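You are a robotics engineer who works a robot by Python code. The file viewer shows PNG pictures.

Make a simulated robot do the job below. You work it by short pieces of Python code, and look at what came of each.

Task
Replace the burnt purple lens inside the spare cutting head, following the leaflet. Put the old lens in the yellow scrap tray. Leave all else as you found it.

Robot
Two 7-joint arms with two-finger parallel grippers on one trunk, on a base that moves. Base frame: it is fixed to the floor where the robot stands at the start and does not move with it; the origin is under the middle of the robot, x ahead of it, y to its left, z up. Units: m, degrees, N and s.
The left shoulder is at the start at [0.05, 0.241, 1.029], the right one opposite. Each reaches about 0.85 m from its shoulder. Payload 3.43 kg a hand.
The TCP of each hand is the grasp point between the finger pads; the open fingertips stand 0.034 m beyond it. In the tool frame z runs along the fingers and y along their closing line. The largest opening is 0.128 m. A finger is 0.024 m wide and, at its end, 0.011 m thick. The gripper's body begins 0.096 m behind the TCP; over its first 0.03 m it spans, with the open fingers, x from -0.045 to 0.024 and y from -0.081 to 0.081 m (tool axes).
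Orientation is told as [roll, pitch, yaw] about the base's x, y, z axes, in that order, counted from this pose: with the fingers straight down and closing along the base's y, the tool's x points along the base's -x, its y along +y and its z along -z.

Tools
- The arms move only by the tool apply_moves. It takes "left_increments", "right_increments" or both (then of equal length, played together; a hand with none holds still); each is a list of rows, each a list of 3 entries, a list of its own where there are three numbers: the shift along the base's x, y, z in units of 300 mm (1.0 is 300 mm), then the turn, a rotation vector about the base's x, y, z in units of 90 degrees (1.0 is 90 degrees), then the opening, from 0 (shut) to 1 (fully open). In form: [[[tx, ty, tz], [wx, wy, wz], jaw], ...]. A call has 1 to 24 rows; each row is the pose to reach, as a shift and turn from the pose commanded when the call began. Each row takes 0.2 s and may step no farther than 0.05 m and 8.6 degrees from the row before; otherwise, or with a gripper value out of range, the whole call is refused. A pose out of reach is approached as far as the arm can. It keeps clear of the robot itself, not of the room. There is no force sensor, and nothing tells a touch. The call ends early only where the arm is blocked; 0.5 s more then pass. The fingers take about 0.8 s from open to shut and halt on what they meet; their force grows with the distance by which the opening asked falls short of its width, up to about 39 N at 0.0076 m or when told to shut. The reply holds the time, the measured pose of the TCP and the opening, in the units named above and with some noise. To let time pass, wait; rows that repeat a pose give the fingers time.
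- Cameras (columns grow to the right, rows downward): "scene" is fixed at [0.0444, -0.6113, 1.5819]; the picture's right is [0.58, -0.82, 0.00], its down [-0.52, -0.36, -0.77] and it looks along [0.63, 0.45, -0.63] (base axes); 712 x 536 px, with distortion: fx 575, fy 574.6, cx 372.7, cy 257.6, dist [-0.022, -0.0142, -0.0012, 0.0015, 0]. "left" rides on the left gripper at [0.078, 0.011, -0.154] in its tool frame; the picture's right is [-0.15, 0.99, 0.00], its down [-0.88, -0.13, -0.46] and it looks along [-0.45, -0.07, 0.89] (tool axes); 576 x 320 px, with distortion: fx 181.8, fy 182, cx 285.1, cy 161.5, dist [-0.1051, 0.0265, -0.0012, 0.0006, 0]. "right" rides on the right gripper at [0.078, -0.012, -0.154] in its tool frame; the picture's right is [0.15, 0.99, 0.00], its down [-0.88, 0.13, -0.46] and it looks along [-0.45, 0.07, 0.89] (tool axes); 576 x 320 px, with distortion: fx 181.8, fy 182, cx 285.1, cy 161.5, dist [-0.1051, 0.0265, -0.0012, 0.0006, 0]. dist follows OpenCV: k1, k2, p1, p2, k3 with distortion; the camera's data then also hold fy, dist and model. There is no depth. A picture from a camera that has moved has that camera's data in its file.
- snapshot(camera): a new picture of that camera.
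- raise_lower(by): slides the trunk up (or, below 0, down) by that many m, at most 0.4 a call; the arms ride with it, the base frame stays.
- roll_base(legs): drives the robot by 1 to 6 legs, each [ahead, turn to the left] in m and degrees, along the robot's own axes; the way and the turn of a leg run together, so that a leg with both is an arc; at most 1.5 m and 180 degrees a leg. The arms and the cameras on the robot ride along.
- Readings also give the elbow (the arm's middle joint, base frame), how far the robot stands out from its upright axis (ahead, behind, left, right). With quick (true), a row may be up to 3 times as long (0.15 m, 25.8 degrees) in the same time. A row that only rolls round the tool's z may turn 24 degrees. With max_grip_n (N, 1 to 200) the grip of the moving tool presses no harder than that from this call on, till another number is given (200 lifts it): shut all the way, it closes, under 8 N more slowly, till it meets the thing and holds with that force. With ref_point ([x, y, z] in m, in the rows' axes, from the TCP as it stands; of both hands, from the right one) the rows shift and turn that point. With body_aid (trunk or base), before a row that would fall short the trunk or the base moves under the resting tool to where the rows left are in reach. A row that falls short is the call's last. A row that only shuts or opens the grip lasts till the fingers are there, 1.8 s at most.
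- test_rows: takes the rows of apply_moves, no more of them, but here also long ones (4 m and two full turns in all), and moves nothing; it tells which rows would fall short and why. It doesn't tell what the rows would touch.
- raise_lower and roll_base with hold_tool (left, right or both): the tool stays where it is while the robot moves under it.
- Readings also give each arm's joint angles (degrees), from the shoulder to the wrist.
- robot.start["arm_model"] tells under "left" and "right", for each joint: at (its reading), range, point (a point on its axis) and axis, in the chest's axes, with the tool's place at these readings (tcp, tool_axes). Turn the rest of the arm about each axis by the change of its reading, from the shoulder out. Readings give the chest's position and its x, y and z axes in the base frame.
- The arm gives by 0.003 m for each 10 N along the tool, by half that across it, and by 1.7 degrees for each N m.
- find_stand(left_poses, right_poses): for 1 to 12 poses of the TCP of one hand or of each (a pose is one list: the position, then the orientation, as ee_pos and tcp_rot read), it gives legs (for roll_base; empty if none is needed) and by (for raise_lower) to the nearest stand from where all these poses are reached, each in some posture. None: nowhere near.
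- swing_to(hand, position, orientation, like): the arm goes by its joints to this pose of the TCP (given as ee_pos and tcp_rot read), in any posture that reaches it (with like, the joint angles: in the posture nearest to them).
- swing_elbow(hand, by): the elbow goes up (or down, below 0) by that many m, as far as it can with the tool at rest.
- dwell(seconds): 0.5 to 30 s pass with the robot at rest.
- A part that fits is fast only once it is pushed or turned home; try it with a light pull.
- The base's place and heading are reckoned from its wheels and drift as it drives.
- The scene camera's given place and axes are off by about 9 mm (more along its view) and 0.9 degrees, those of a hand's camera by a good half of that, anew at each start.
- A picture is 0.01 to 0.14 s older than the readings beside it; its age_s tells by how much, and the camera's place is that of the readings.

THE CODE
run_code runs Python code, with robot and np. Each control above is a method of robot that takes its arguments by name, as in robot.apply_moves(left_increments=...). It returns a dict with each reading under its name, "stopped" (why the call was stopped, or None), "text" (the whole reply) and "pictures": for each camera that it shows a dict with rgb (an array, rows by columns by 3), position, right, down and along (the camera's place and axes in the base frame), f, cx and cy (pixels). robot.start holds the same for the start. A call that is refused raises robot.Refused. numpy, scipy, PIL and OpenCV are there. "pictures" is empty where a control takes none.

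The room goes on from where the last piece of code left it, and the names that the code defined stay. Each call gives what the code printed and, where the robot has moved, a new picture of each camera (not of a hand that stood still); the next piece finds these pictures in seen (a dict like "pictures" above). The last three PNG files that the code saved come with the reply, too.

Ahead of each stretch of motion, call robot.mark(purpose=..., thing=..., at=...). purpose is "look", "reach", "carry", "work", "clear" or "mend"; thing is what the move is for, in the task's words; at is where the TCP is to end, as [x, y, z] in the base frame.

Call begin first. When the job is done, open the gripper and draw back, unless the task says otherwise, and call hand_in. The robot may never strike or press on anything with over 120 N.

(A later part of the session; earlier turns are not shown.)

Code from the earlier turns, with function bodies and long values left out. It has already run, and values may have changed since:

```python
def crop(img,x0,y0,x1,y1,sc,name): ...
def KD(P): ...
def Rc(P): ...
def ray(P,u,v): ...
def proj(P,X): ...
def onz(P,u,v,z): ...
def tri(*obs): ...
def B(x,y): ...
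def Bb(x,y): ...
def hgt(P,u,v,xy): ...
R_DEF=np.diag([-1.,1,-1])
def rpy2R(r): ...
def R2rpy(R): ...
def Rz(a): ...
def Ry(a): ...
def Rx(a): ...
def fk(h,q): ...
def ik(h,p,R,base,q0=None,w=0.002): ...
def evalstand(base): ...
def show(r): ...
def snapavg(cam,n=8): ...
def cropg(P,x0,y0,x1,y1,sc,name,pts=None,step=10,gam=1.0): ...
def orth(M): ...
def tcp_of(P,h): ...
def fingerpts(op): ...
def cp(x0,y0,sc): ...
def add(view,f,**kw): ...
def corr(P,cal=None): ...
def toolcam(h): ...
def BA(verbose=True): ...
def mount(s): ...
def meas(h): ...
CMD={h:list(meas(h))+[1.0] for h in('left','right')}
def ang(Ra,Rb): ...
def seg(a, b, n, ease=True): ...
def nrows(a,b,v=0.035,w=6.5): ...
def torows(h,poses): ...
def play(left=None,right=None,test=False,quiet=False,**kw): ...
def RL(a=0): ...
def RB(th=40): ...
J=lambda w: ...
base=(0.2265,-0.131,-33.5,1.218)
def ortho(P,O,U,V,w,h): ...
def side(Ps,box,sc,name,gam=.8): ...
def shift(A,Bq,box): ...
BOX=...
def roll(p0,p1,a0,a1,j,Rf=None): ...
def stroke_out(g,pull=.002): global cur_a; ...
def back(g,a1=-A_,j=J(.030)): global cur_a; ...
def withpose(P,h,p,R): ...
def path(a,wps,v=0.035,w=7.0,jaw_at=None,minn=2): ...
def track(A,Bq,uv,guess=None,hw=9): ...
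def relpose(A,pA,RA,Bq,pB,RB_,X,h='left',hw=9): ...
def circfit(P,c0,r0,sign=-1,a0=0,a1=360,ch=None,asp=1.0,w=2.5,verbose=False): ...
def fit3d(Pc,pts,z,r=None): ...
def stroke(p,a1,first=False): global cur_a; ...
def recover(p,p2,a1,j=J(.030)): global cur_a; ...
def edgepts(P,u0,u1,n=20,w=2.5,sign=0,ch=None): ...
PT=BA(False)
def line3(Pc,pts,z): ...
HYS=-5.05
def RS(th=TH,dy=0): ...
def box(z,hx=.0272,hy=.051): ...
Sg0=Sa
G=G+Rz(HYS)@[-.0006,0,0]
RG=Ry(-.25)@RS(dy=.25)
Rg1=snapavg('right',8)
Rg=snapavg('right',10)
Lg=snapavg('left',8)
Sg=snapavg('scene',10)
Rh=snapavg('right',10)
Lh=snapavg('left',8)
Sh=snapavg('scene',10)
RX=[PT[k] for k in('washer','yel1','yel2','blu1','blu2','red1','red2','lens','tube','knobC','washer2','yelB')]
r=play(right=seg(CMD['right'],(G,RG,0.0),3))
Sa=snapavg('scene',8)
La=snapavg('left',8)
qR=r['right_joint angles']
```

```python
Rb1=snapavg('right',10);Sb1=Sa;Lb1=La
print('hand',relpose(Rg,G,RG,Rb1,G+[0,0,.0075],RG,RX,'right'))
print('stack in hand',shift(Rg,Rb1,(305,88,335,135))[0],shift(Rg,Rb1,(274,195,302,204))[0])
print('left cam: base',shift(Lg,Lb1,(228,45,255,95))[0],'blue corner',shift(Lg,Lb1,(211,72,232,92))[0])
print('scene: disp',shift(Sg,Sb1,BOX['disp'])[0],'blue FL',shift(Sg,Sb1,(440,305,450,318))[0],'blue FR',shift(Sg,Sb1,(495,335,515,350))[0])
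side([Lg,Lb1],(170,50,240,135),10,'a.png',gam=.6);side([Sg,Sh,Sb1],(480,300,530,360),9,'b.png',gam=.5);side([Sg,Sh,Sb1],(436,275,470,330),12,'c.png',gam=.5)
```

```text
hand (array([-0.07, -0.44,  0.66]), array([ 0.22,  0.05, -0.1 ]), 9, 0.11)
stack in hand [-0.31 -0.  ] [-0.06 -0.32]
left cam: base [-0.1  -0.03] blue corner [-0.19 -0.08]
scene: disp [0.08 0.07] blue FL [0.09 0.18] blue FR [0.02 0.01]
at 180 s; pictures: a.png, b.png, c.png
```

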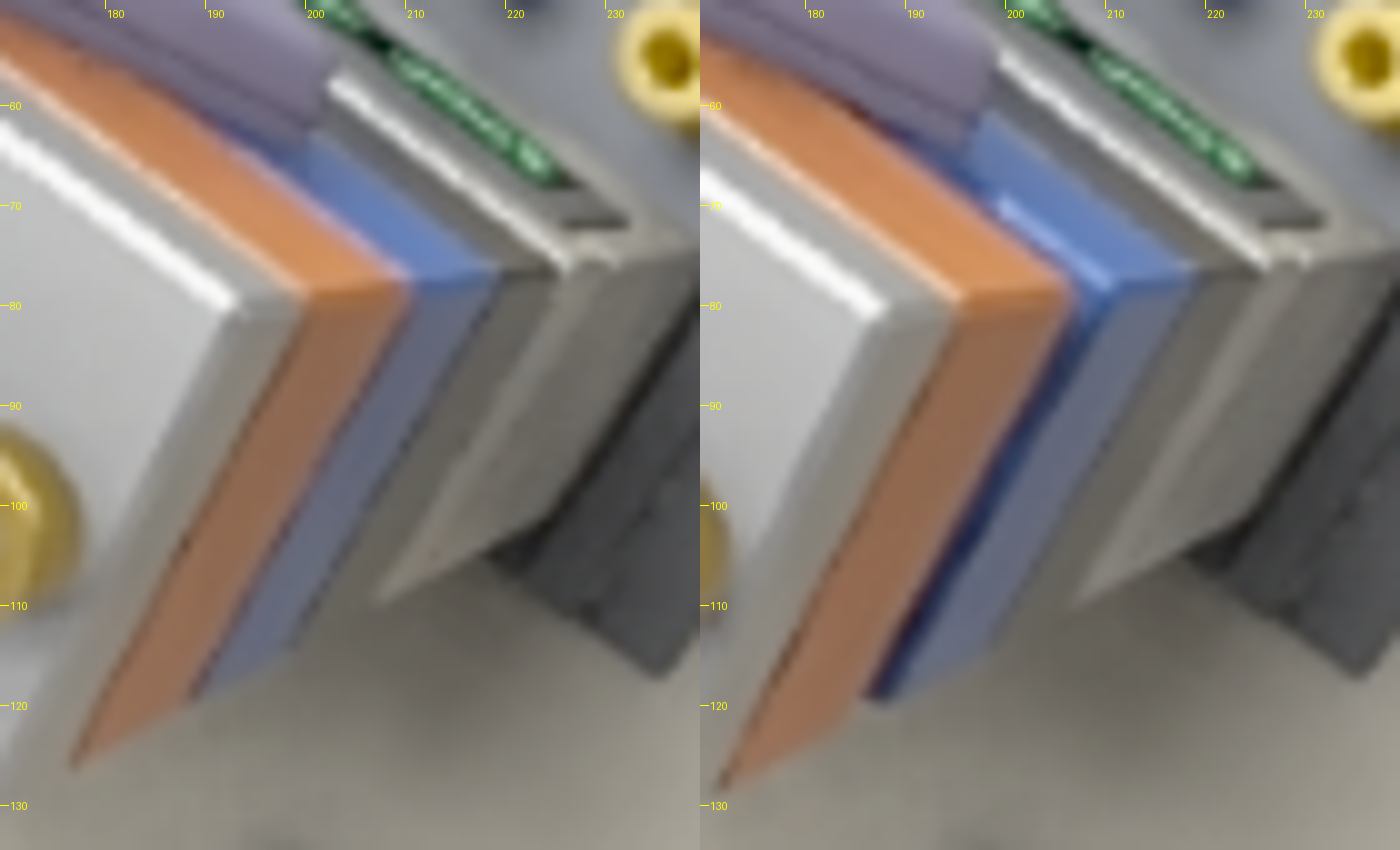

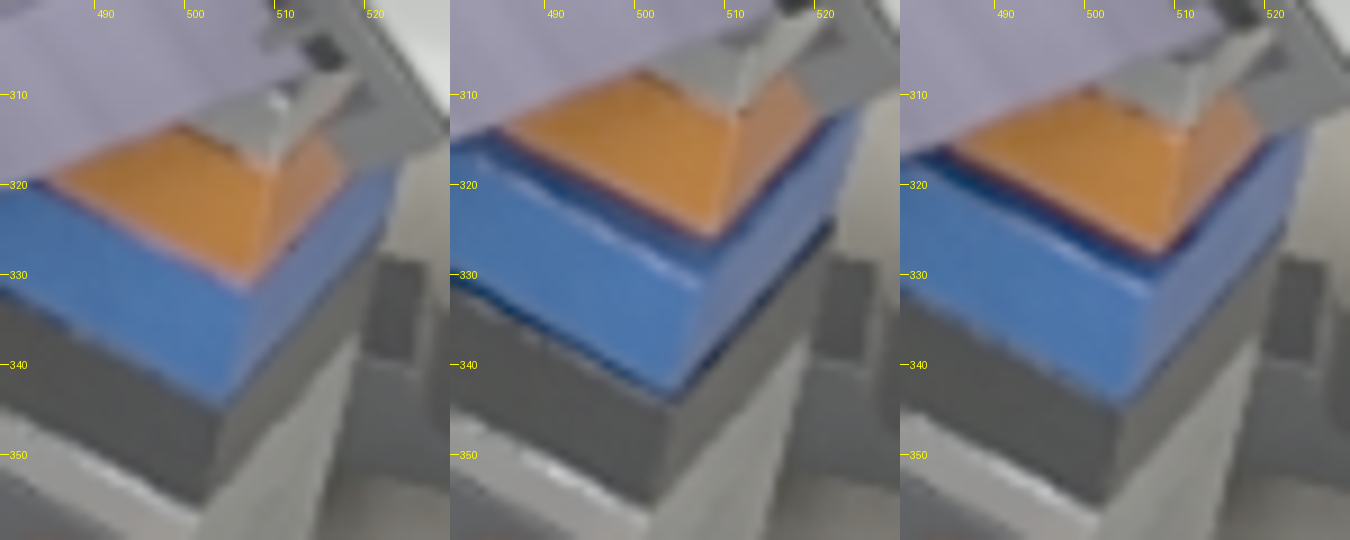

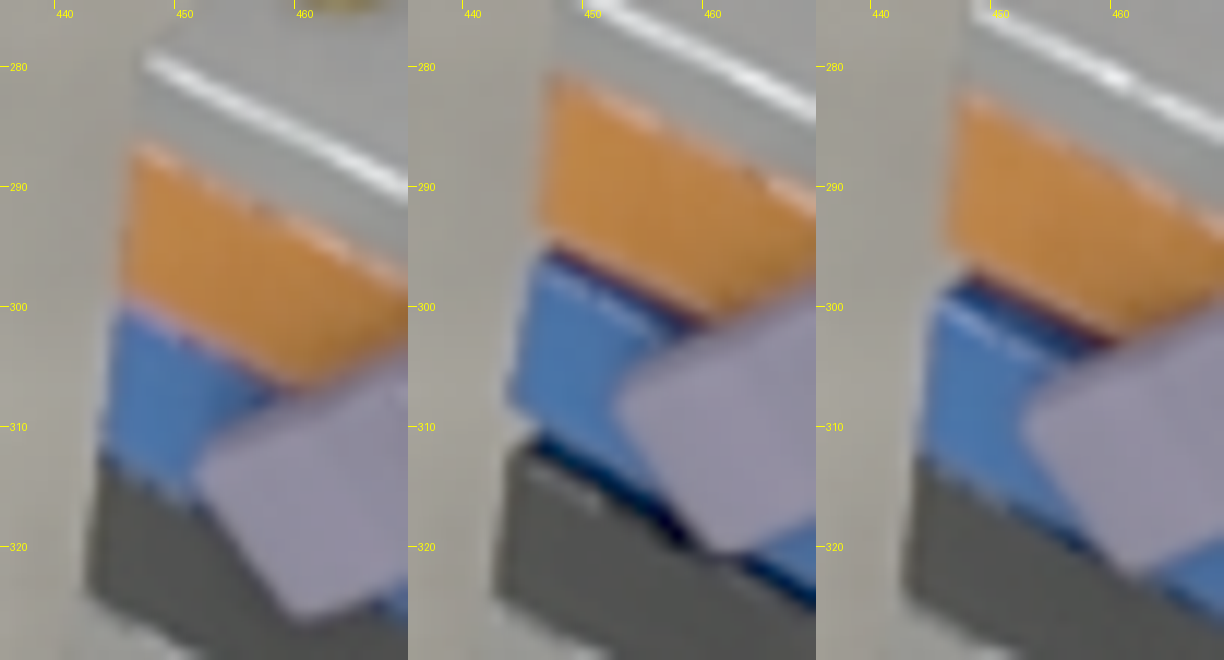

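```python
def circ(c,R,rad,n=8,a0=90):
    return [(c+rad*np.array([np.cos(np.radians(a0+360*i/n)),np.sin(np.radians(a0+360*i/n)),0]),R,0.0) for i in range(n)]
def hz(P=None):
    P=P or snapavg('right',4)
    p=CMD['right'][0].copy();p[2]=G[2]+.005
    o=relpose(Rg,G,RG,P,p,RG,RX,'right');return np.round((p-G)*1000+o[0],2),o[1:]
c0=G+[0,.0003,.0065]
r=play(right=[(c0+[0,.0005,0],RG,0.0)]*2);print(hz())
```

```text
t=180.7 right at [ 0.6423 -0.4041  1.0306] dev mm [-0.67 -1.65  0.56] rot dev [0.01 0.05 0.23] open 0.0558 q [88.9, 20.6, -88.8, 66.6, -52.7, 79.1, -76.7] chest z 1.2175
(array([-0.56, -0.49,  8.25]), (array([ 0.13, -0.11, -0.06]), 8, 0.13))
at 181 s; pictures: scene
```

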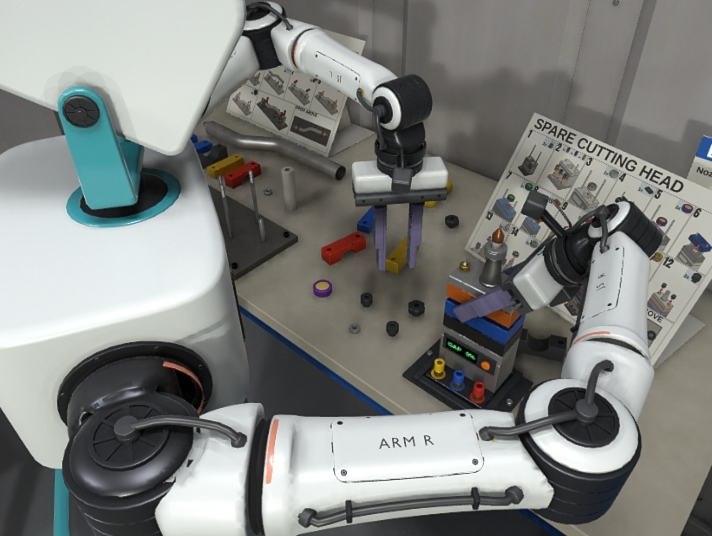

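```python
r=play(right=[(G+[0,.0003,.0115],RG,0.0)]*2);print(hz())
Sa=snapavg('scene',8);La=snapavg('left',8)
side([Sb1,Sa],(435,260,535,360),7,'b.png',gam=.55);side([Lb1,La],(170,50,240,135),10,'a.png',gam=.6)
```

```text
t=182.1 right at [ 0.6423 -0.4036  1.0351] dev mm [-0.61 -0.62  0.08] rot dev [-0.17  0.21  0.06] open 0.0558 q [89.4, 20.6, -88.7, 67.0, -52.7, 79.4, -76.0] chest z 1.2171
(array([-0.25,  0.24, 12.19]), (array([-0.1 ,  0.16, -0.09]), 8, 0.28))
at 182 s; pictures: scene, right, b.png, a.png
```

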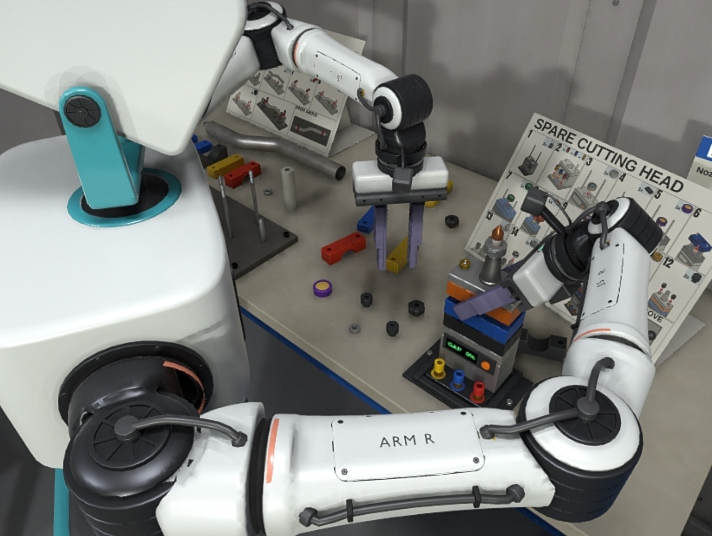

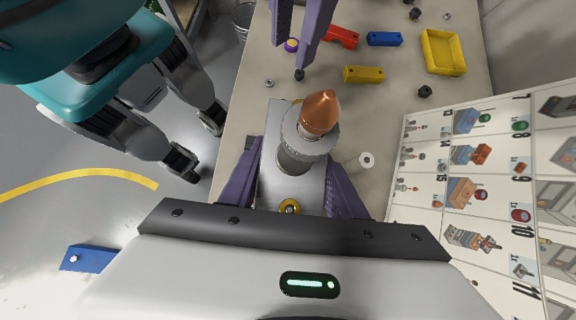

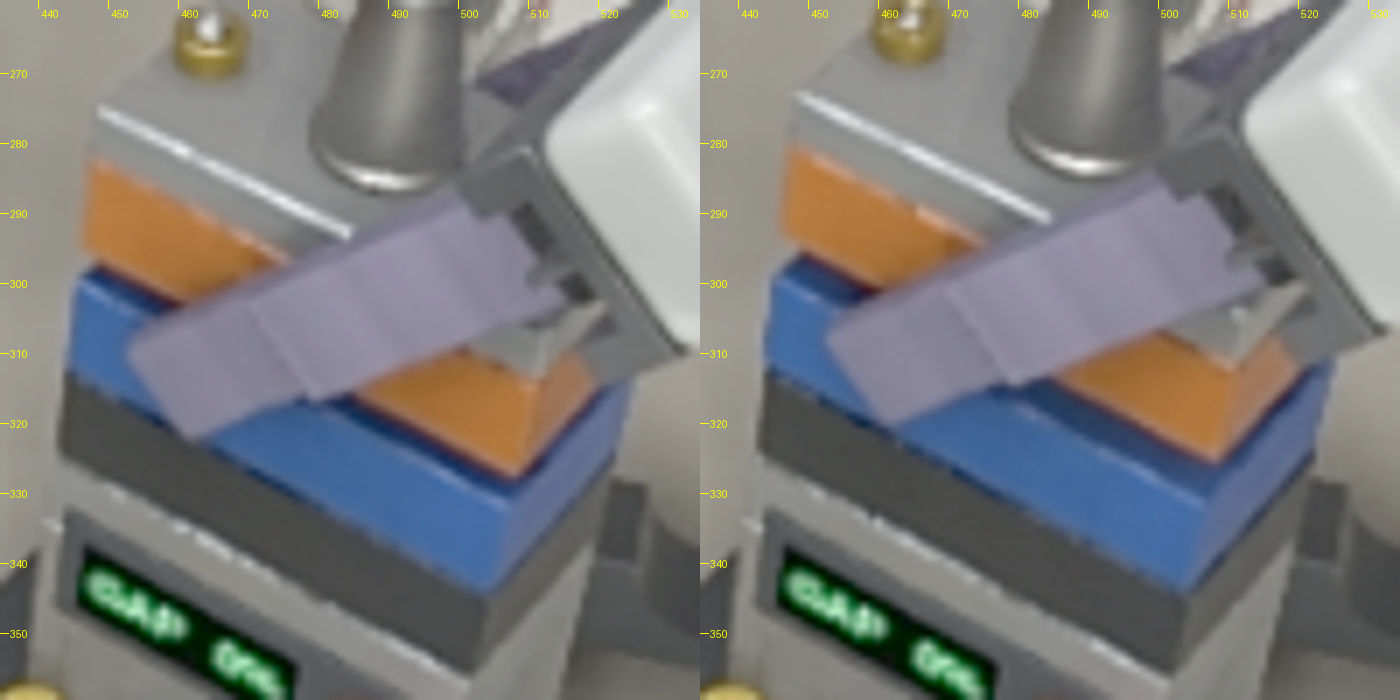

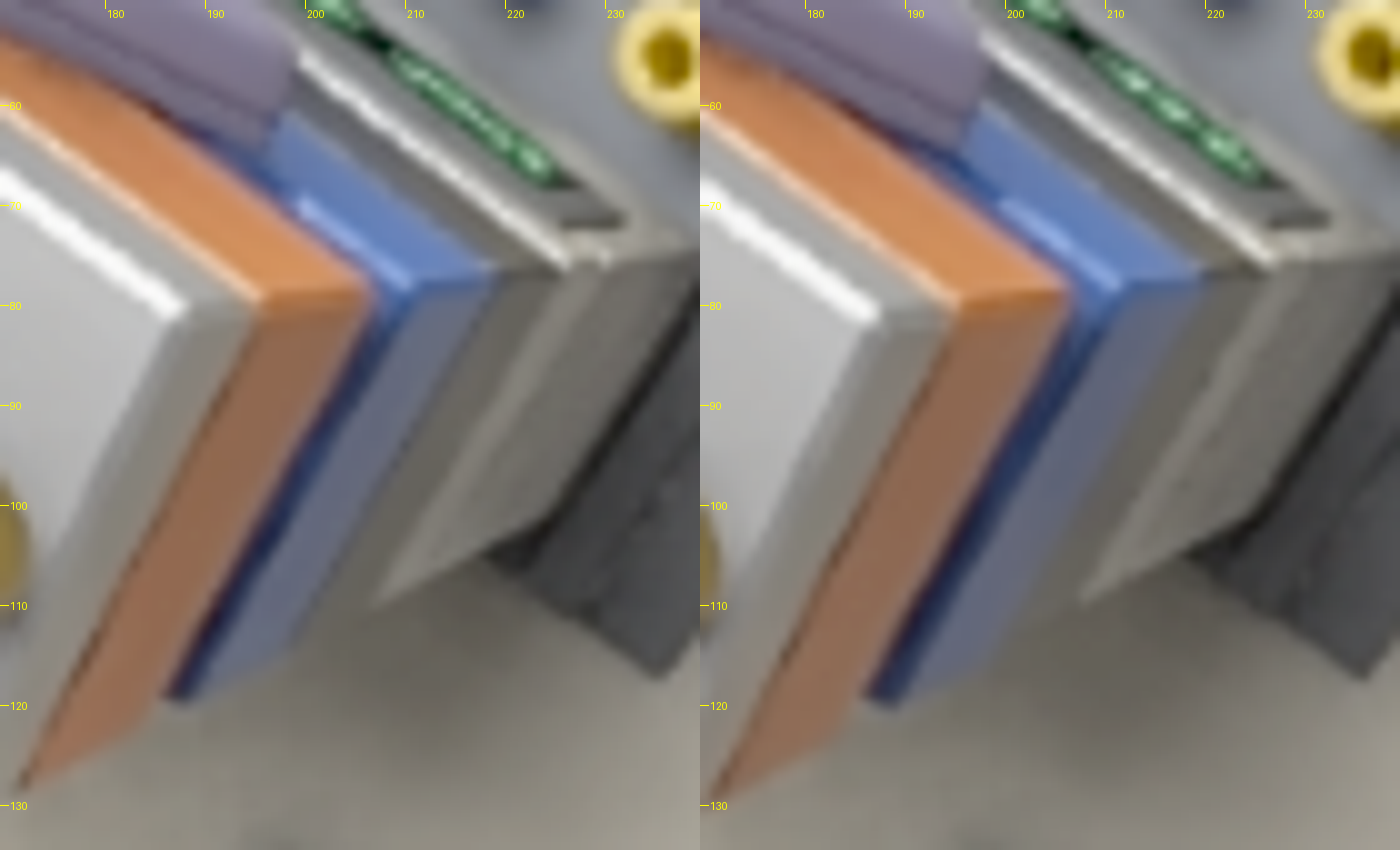

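```python
r=play(right=seg(CMD['right'],(G+[0,.0003,.0055],RG,0.0),3)+[(G+[0,.0003,.0055],RG,0.0)]);print(hz())
```

```text
t=183.2 right at [ 0.6429 -0.4037  1.034 ] dev mm [-0.01 -0.79  5.04] rot dev [ 0.13 -0.    0.24] open 0.0558 q [89.0, 20.5, -88.5, 66.4, -52.6, 79.4, -76.5] chest z 1.2164
(array([-1.24,  0.79, 11.39]), (array([ 0.06, -0.23, -0.1 ]), 8, 0.25))
at 183 s; pictures: scene
```

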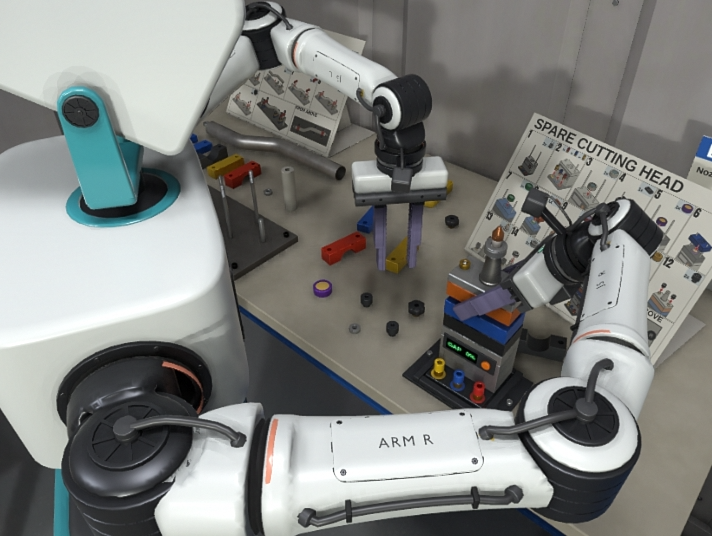

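```python
Sb2=snapavg('scene',8)
r=play(right=[(G+[0,.0003,.008],RG,0.0)]*3,max_grip_n=3);print(hz())
Sa=snapavg('scene',8);La=snapavg('left',8)
side([Sb2,Sa],(435,220,535,360),7,'b.png',gam=.55)
```

```text
t=184.2 right at [ 0.6415 -0.4036  1.0334] dev mm [-1.45 -0.7   1.93] rot dev [0.16 0.18 0.24] open 0.0558 q [88.9, 20.6, -88.5, 66.6, -52.6, 79.5, -76.4] chest z 1.216
(array([-1.56,  0.44, 10.6 ]), (array([ 0.04, -0.02, -0.03]), 9, 0.31))
at 184 s; pictures: scene, b.png
```

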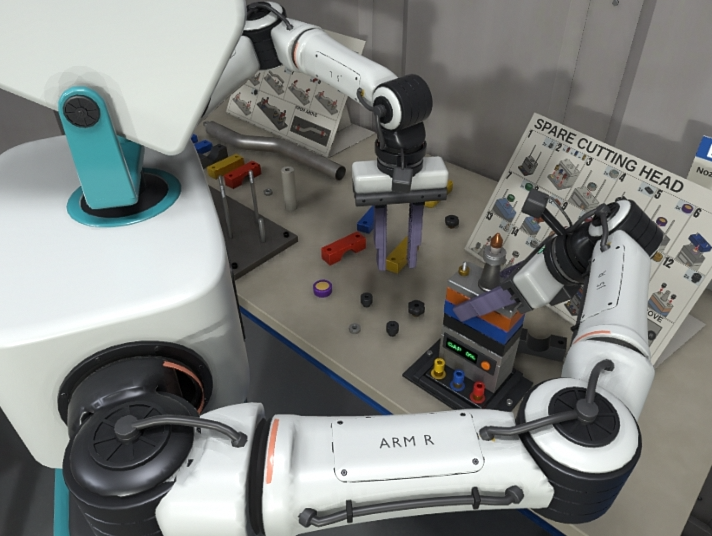

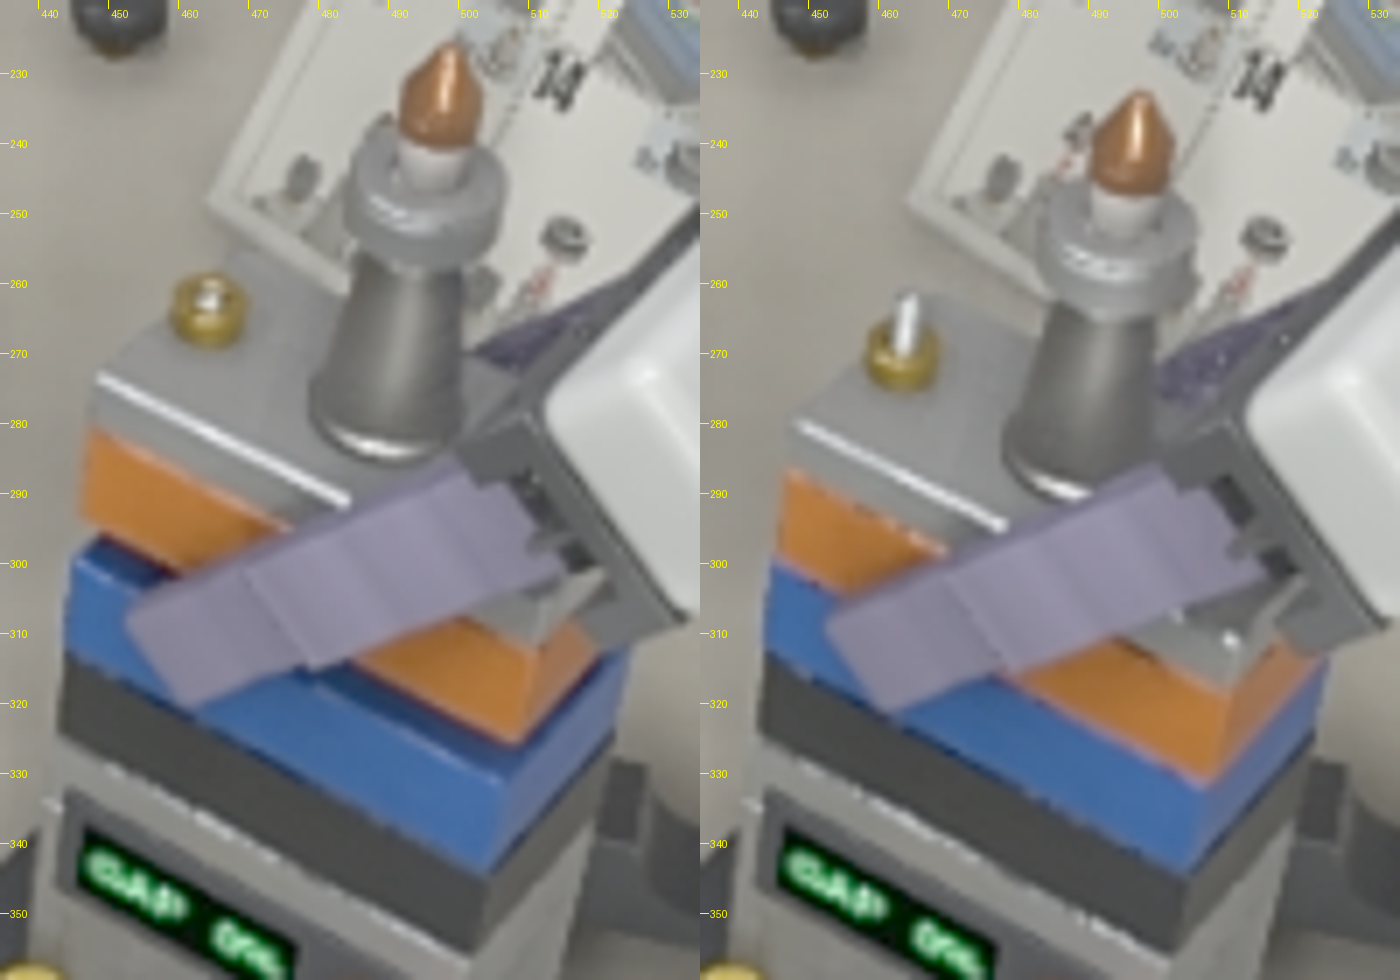

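```python
YS=HYS+.25
def RF(th): return Ry(-.25)@Rz(YS)@Rx(th)@Rz(-90)@R_DEF
GC=np.array([G[0],G[1],0])-Rz(YS)@[0,.0016,0]
G2=GC+Rz(YS)@[0,.012,1.0005]
robot.mark(purpose="mend",thing="blue plate (regrip of the plate stack)",at=list(G2))
t0=[(G+[0,0,.0095],RG,J(.078))]*2
t=path(t0[-1],[(G2+[0,-.004,.012],RF(65)),(G2,RF(90))],w=6)
play(right=t0+t,test=True)
r=play(right=t0+t,max_grip_n=200)
Ra=snapavg('right',10);La=snapavg('left',8);Sa=snapavg('scene',8)
Rq=corr(withpose(Ra,'right',G2,RF(90)))
pts=[GC+Rz(YS)@[sx*.028,-.051,z] for sx in(-1,1) for z in(1.012,1.038,1.0505)]
cropg(Ra,190,20,400,230,6,'a.png',proj(Rq,pts),gam=.7);cropg(Sa,430,220,600,390,6,'b.png',gam=.7);cropg(La,100,0,260,140,8,'c.png',gam=.7)
```

```text
every row is in reach
t=187.7 right at [ 0.6439 -0.3923  1.    ] dev mm [ 0.1   0.56 -0.52] rot dev [ 0.28 -0.03  0.04] open 0.0778 q [63.7, 10.0, -71.0, 31.3, -27.5, 98.2, -105.4] chest z 1.2161
at 188 s; pictures: scene, right, a.png, b.png, c.png
```

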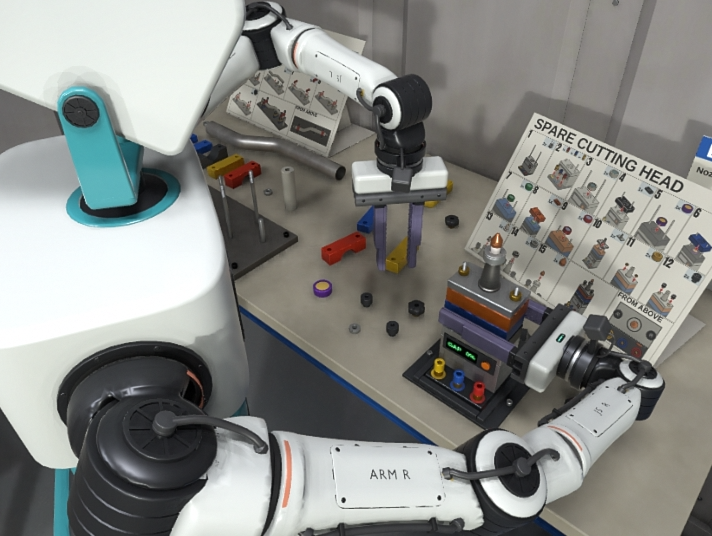

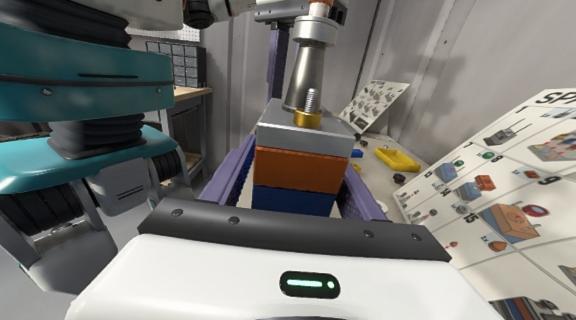

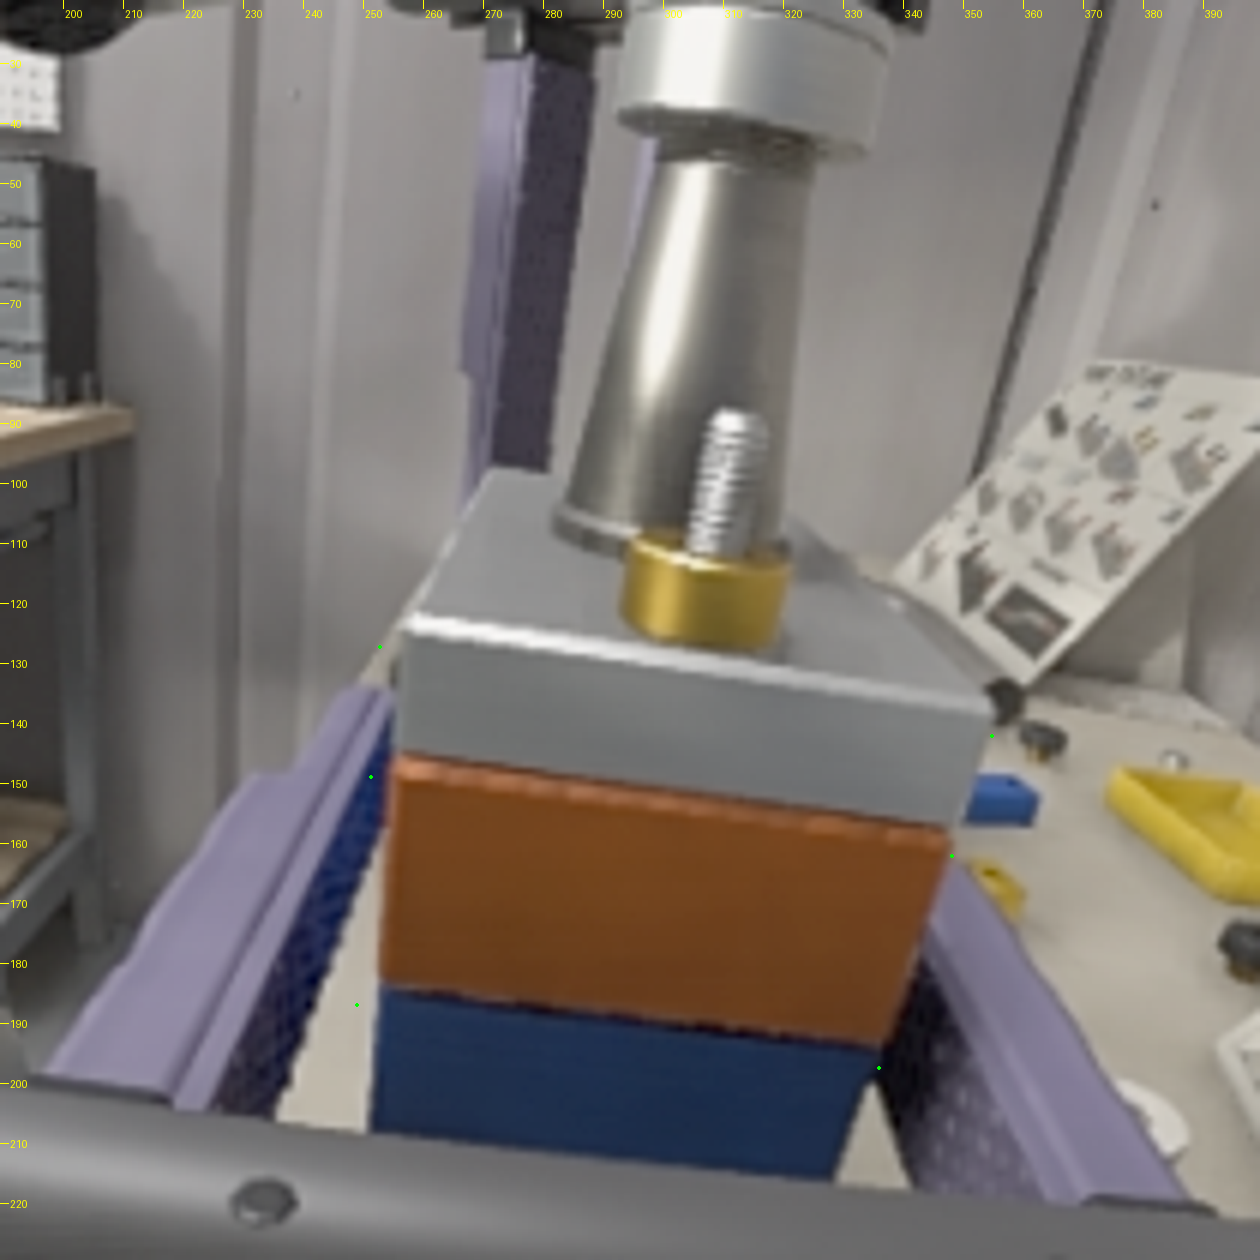

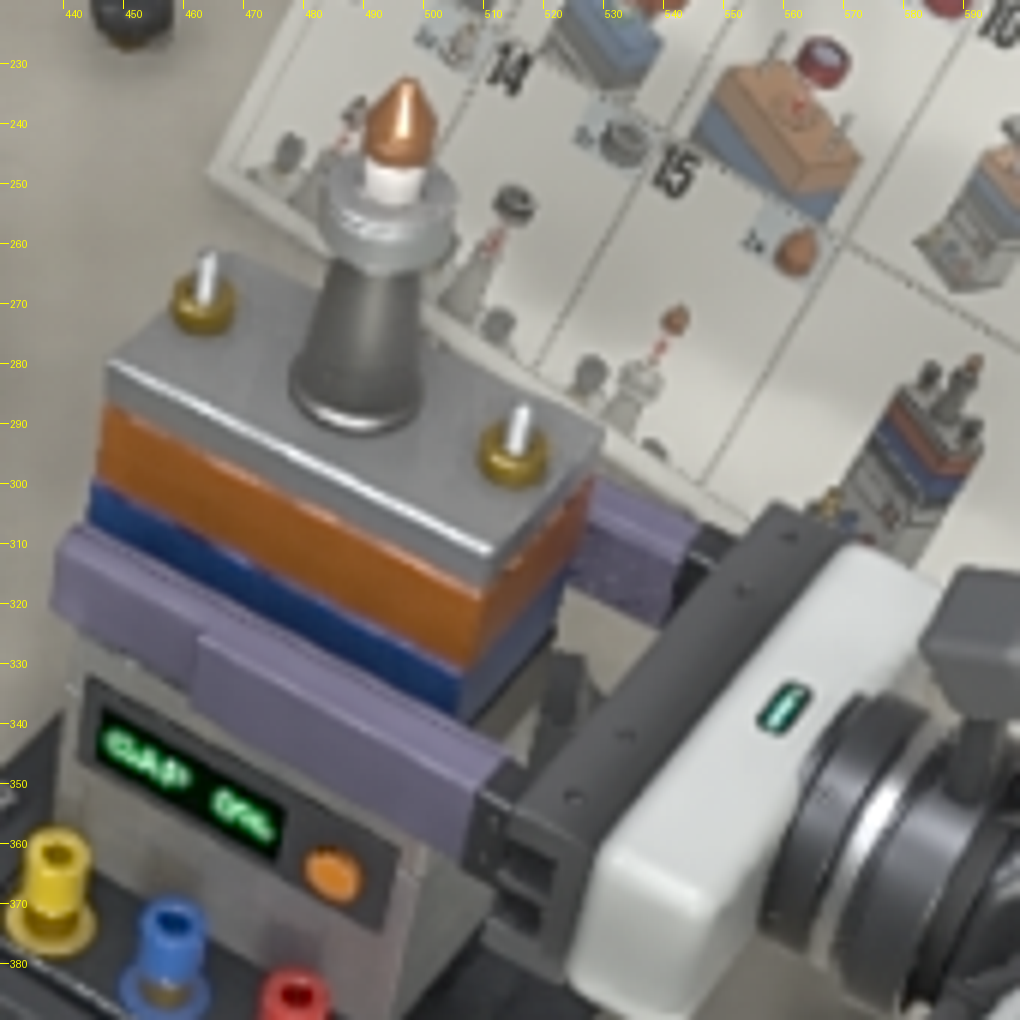

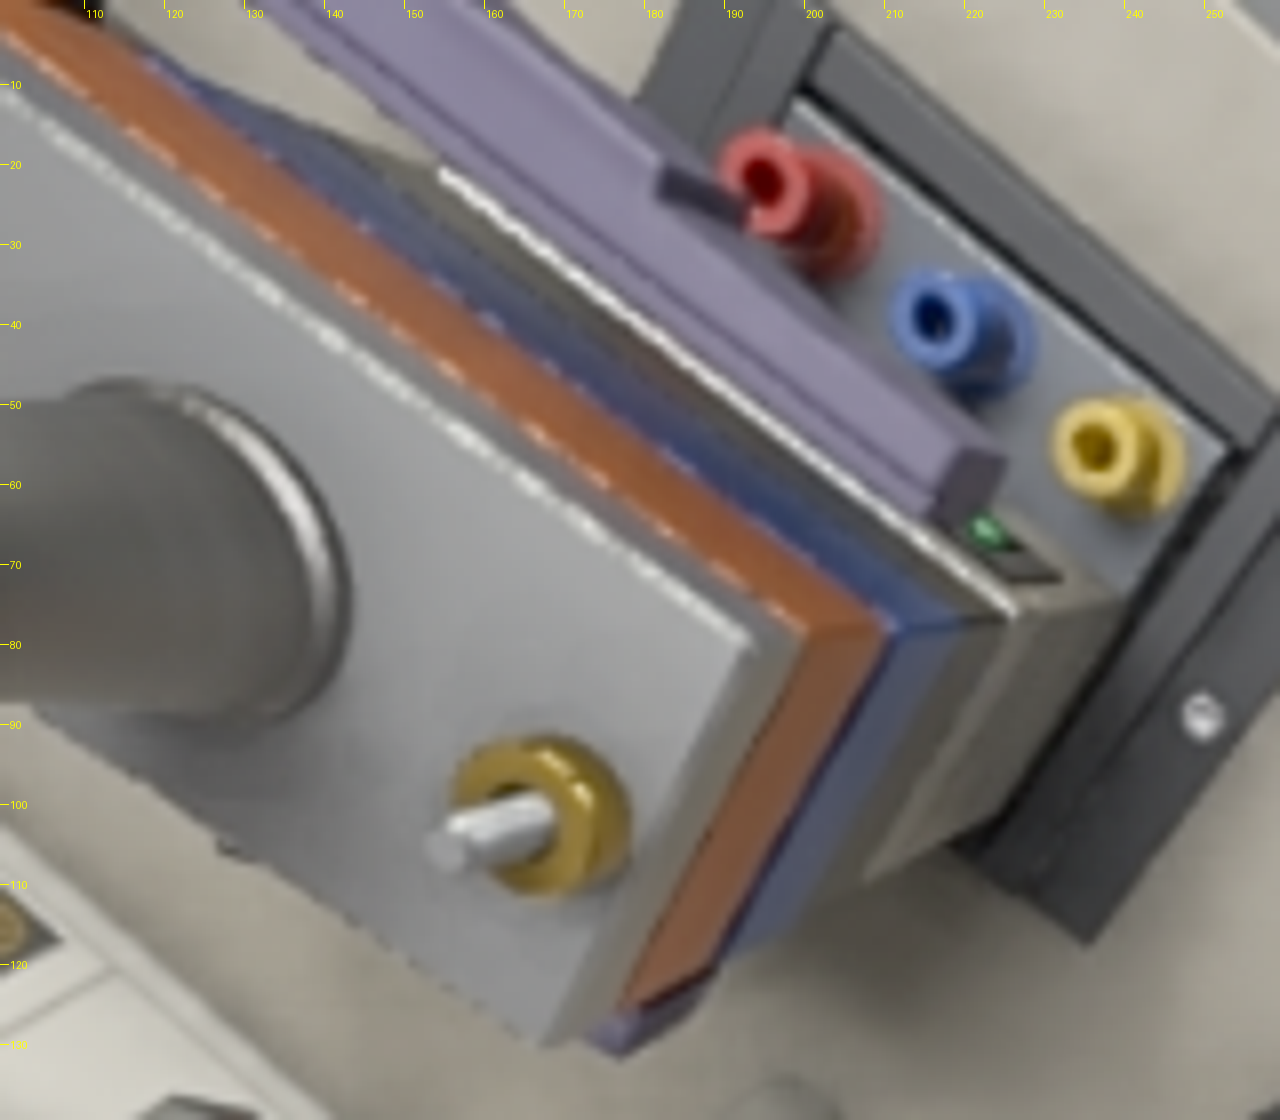

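```python
Rf0=Ra
r=play(right=[(G2,RF(90),J(.061))]*2)
Ra=snapavg('right',12);La=snapavg('left',8);Sa=snapavg('scene',8)
cropg(Ra,220,120,380,225,9,'a.png',gam=.55);cropg(Sa,430,280,560,370,10,'b.png',gam=.6);cropg(La,150,20,240,140,10,'c.png',gam=.7)
```

```text
t=188.7 right at [ 0.644  -0.3923  1.    ] dev mm [ 0.19  0.54 -0.54] rot dev [ 0.27 -0.04  0.05] open 0.061 q [63.7, 10.0, -71.0, 31.3, -27.5, 98.2, -105.4] chest z 1.2161
at 189 s; pictures: scene, right, a.png, b.png, c.png
```

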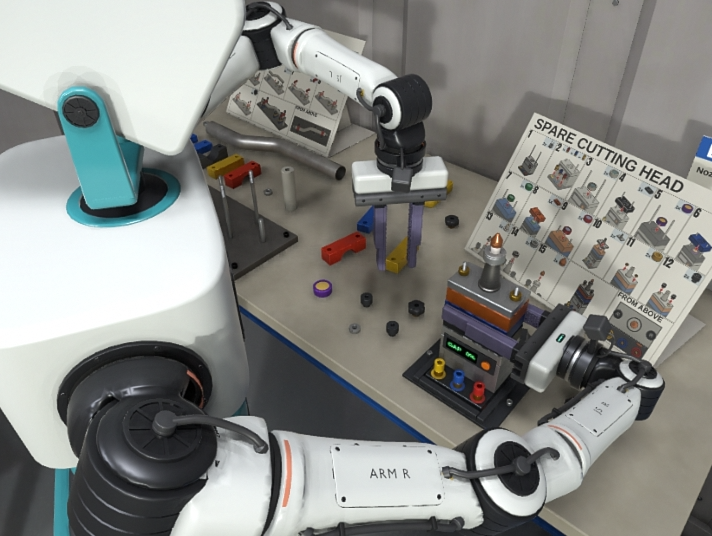

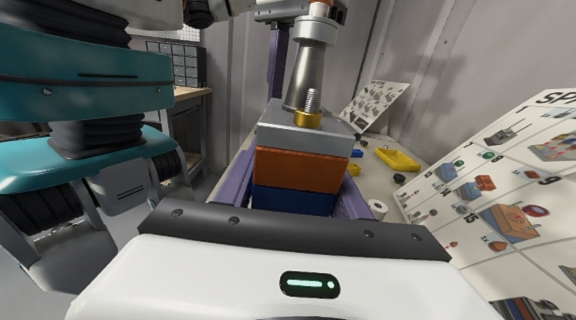

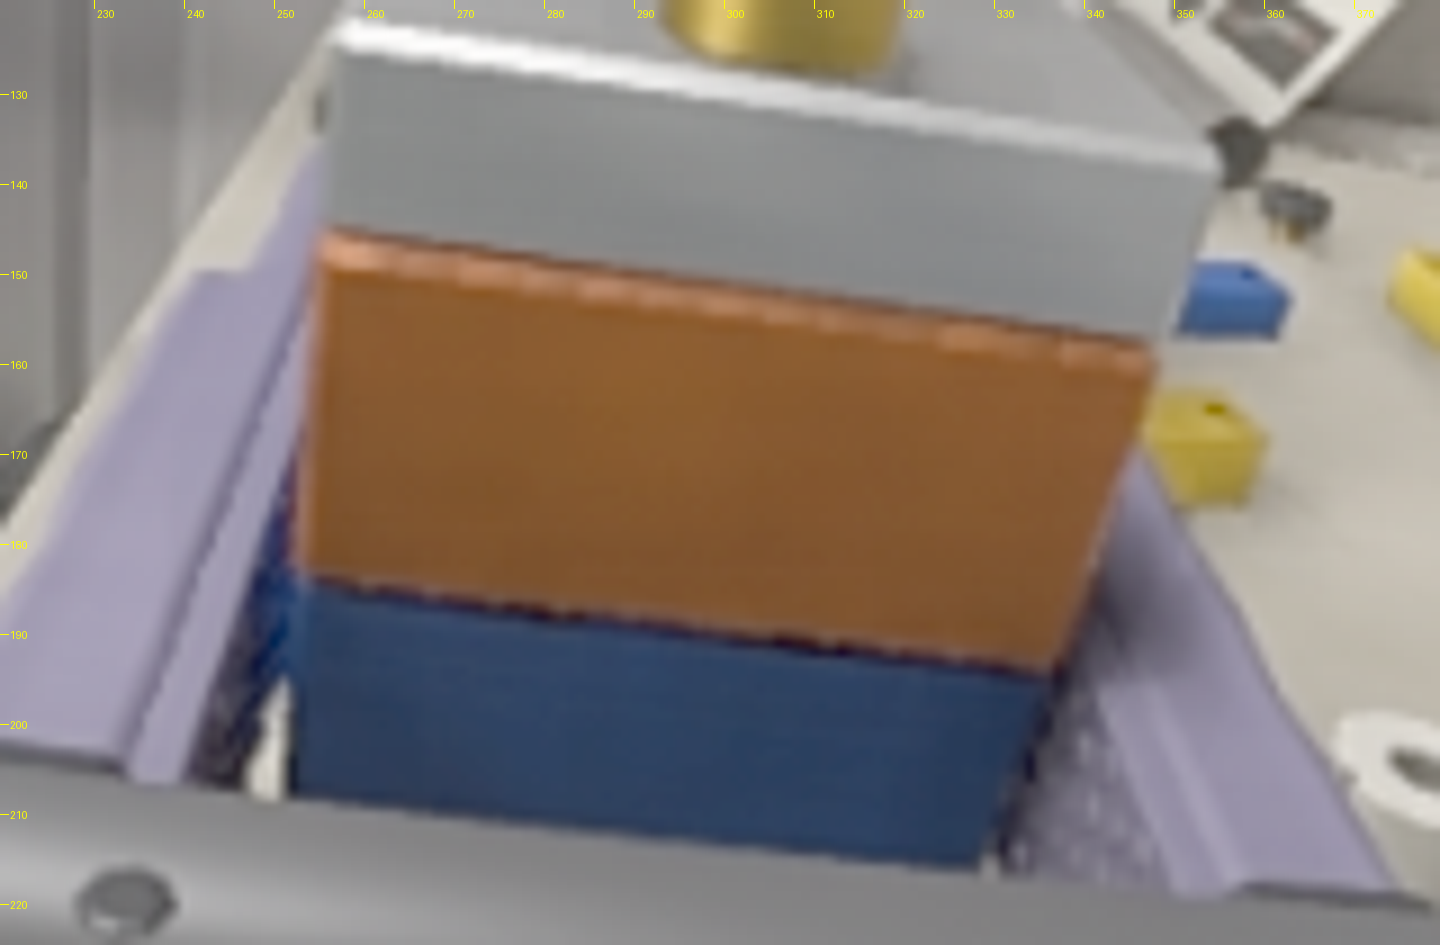

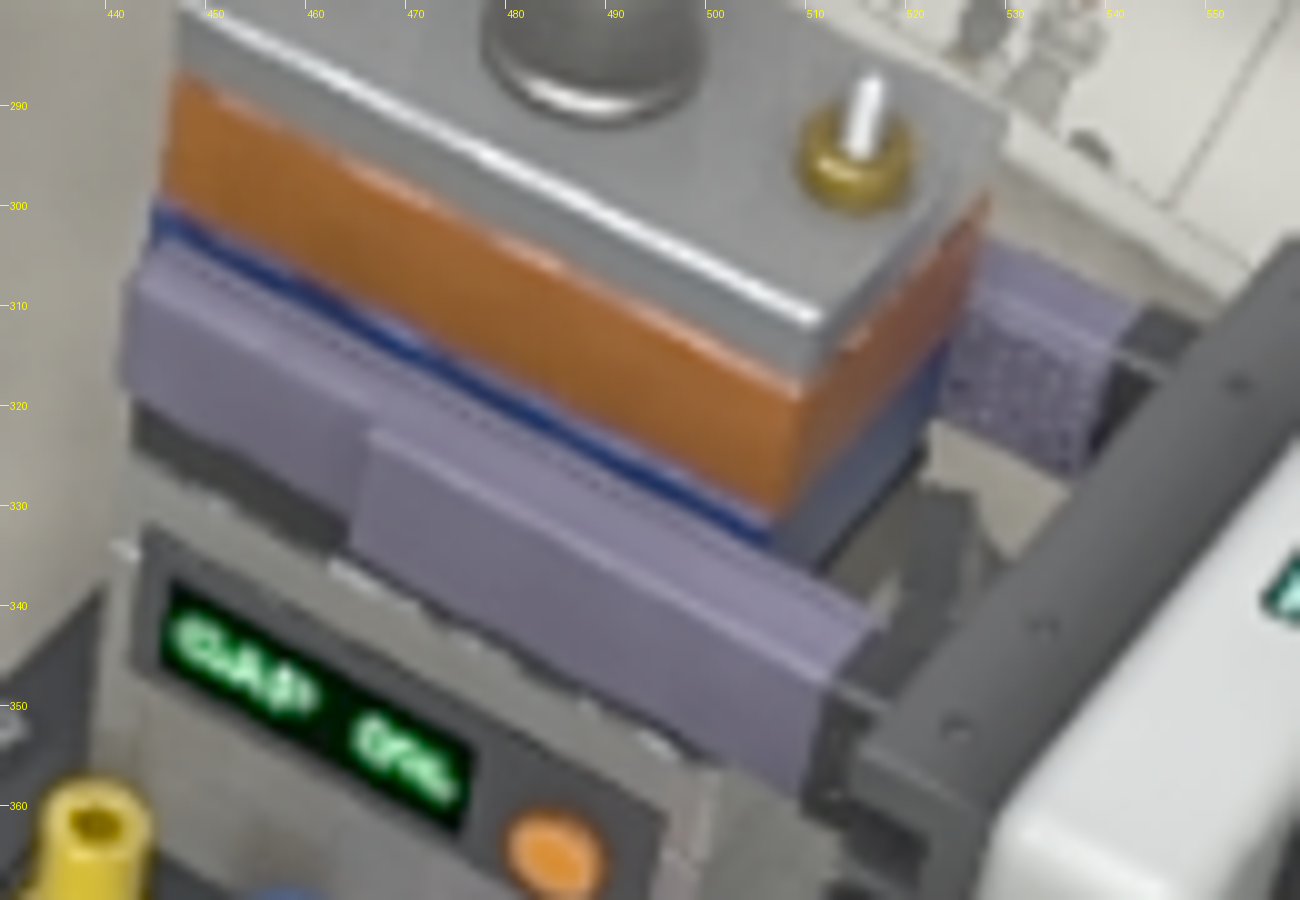

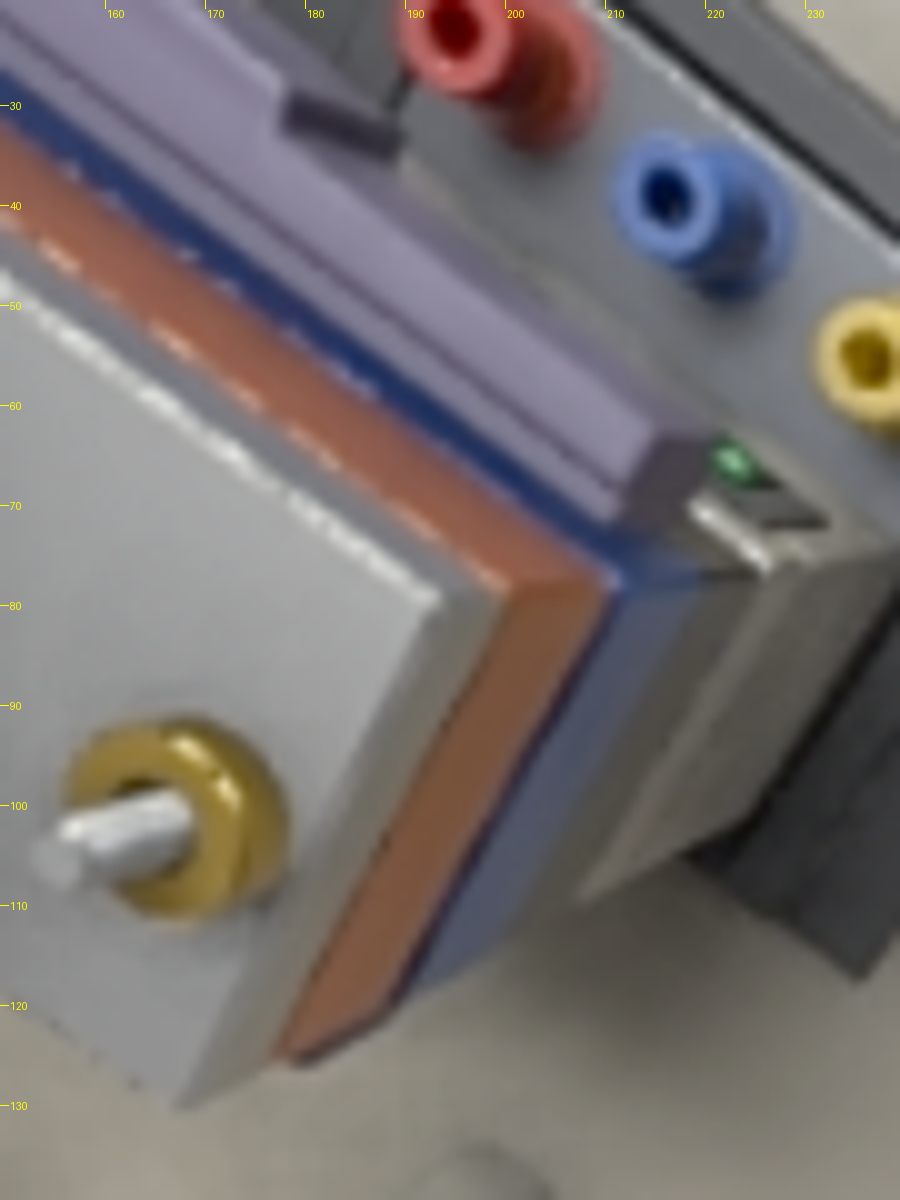

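```python
G2=G2+Rz(YS)@[.0008,0,-.0004];RG2=RF(90)
Sg0=Sa
r=play(right=[(G2,RG2,J(.061)),(G2,RG2,0.0)])
Rg=snapavg('right',12);Lg=snapavg('left',8);Sg=snapavg('scene',10)
print({k:tuple(map(float,shift(Sg0,Sg,bx)[0])) for k,bx in BOX.items() if k in('nozzle','disp','cy')})
robot.mark(purpose="carry",thing="plate stack above the purple lens",at=list(G2+[0,0,.10]))
r=play(right=seg(CMD['right'],(G2+[0,0,.010],RG2,0.0),3))
Rh=snapavg('right',12);Lh=snapavg('left',8);Sh=snapavg('scene',10)
print({k:tuple(map(float,shift(Sg,Sh,bx)[0])) for k,bx in BOX.items() if k in('disp','cy')})
HB=dict(ring=(290,15,340,45),washer=(292,112,324,130),topL=(250,115,270,152),seamR=(322,185,338,200))
print({k:tuple(map(float,shift(Rg,Rh,bx)[0])) for k,bx in HB.items()})
side([Rg,Rh],(235,10,375,225),5,'a.png',gam=.6);side([Sg,Sh],(432,220,540,370),6,'b.png',gam=.6);side([Lg,Lh],(150,20,240,140),7,'c.png',gam=.7)
```

```text
t=189.9 right at [ 0.6433 -0.3925  0.9994] dev mm [-1.29  0.4  -0.68] rot dev [0.   0.01 0.17] open 0.0559 q [63.8, 9.8, -71.0, 30.9, -27.5, 98.4, -105.5] chest z 1.2161
{'nozzle': (0.3, -0.06), 'disp': (-0.03, 0.01), 'cy': (-0.03, -0.01)}
t=191.0 right at [ 0.6447 -0.3926  1.0089] dev mm [ 0.08  0.36 -1.15] rot dev [0.17 0.05 0.23] open 0.0559 q [64.0, 11.1, -70.6, 33.8, -27.3, 97.2, -103.8] chest z 1.216
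{'disp': (0.02, -0.0), 'cy': (0.01, -0.07)}
{'ring': (-0.33, 0.1), 'washer': (-0.17, -0.01), 'topL': (0.07, 0.18), 'seamR': (0.03, -0.1)}
at 191 s; pictures: scene, right, a.png, b.png, c.png
```

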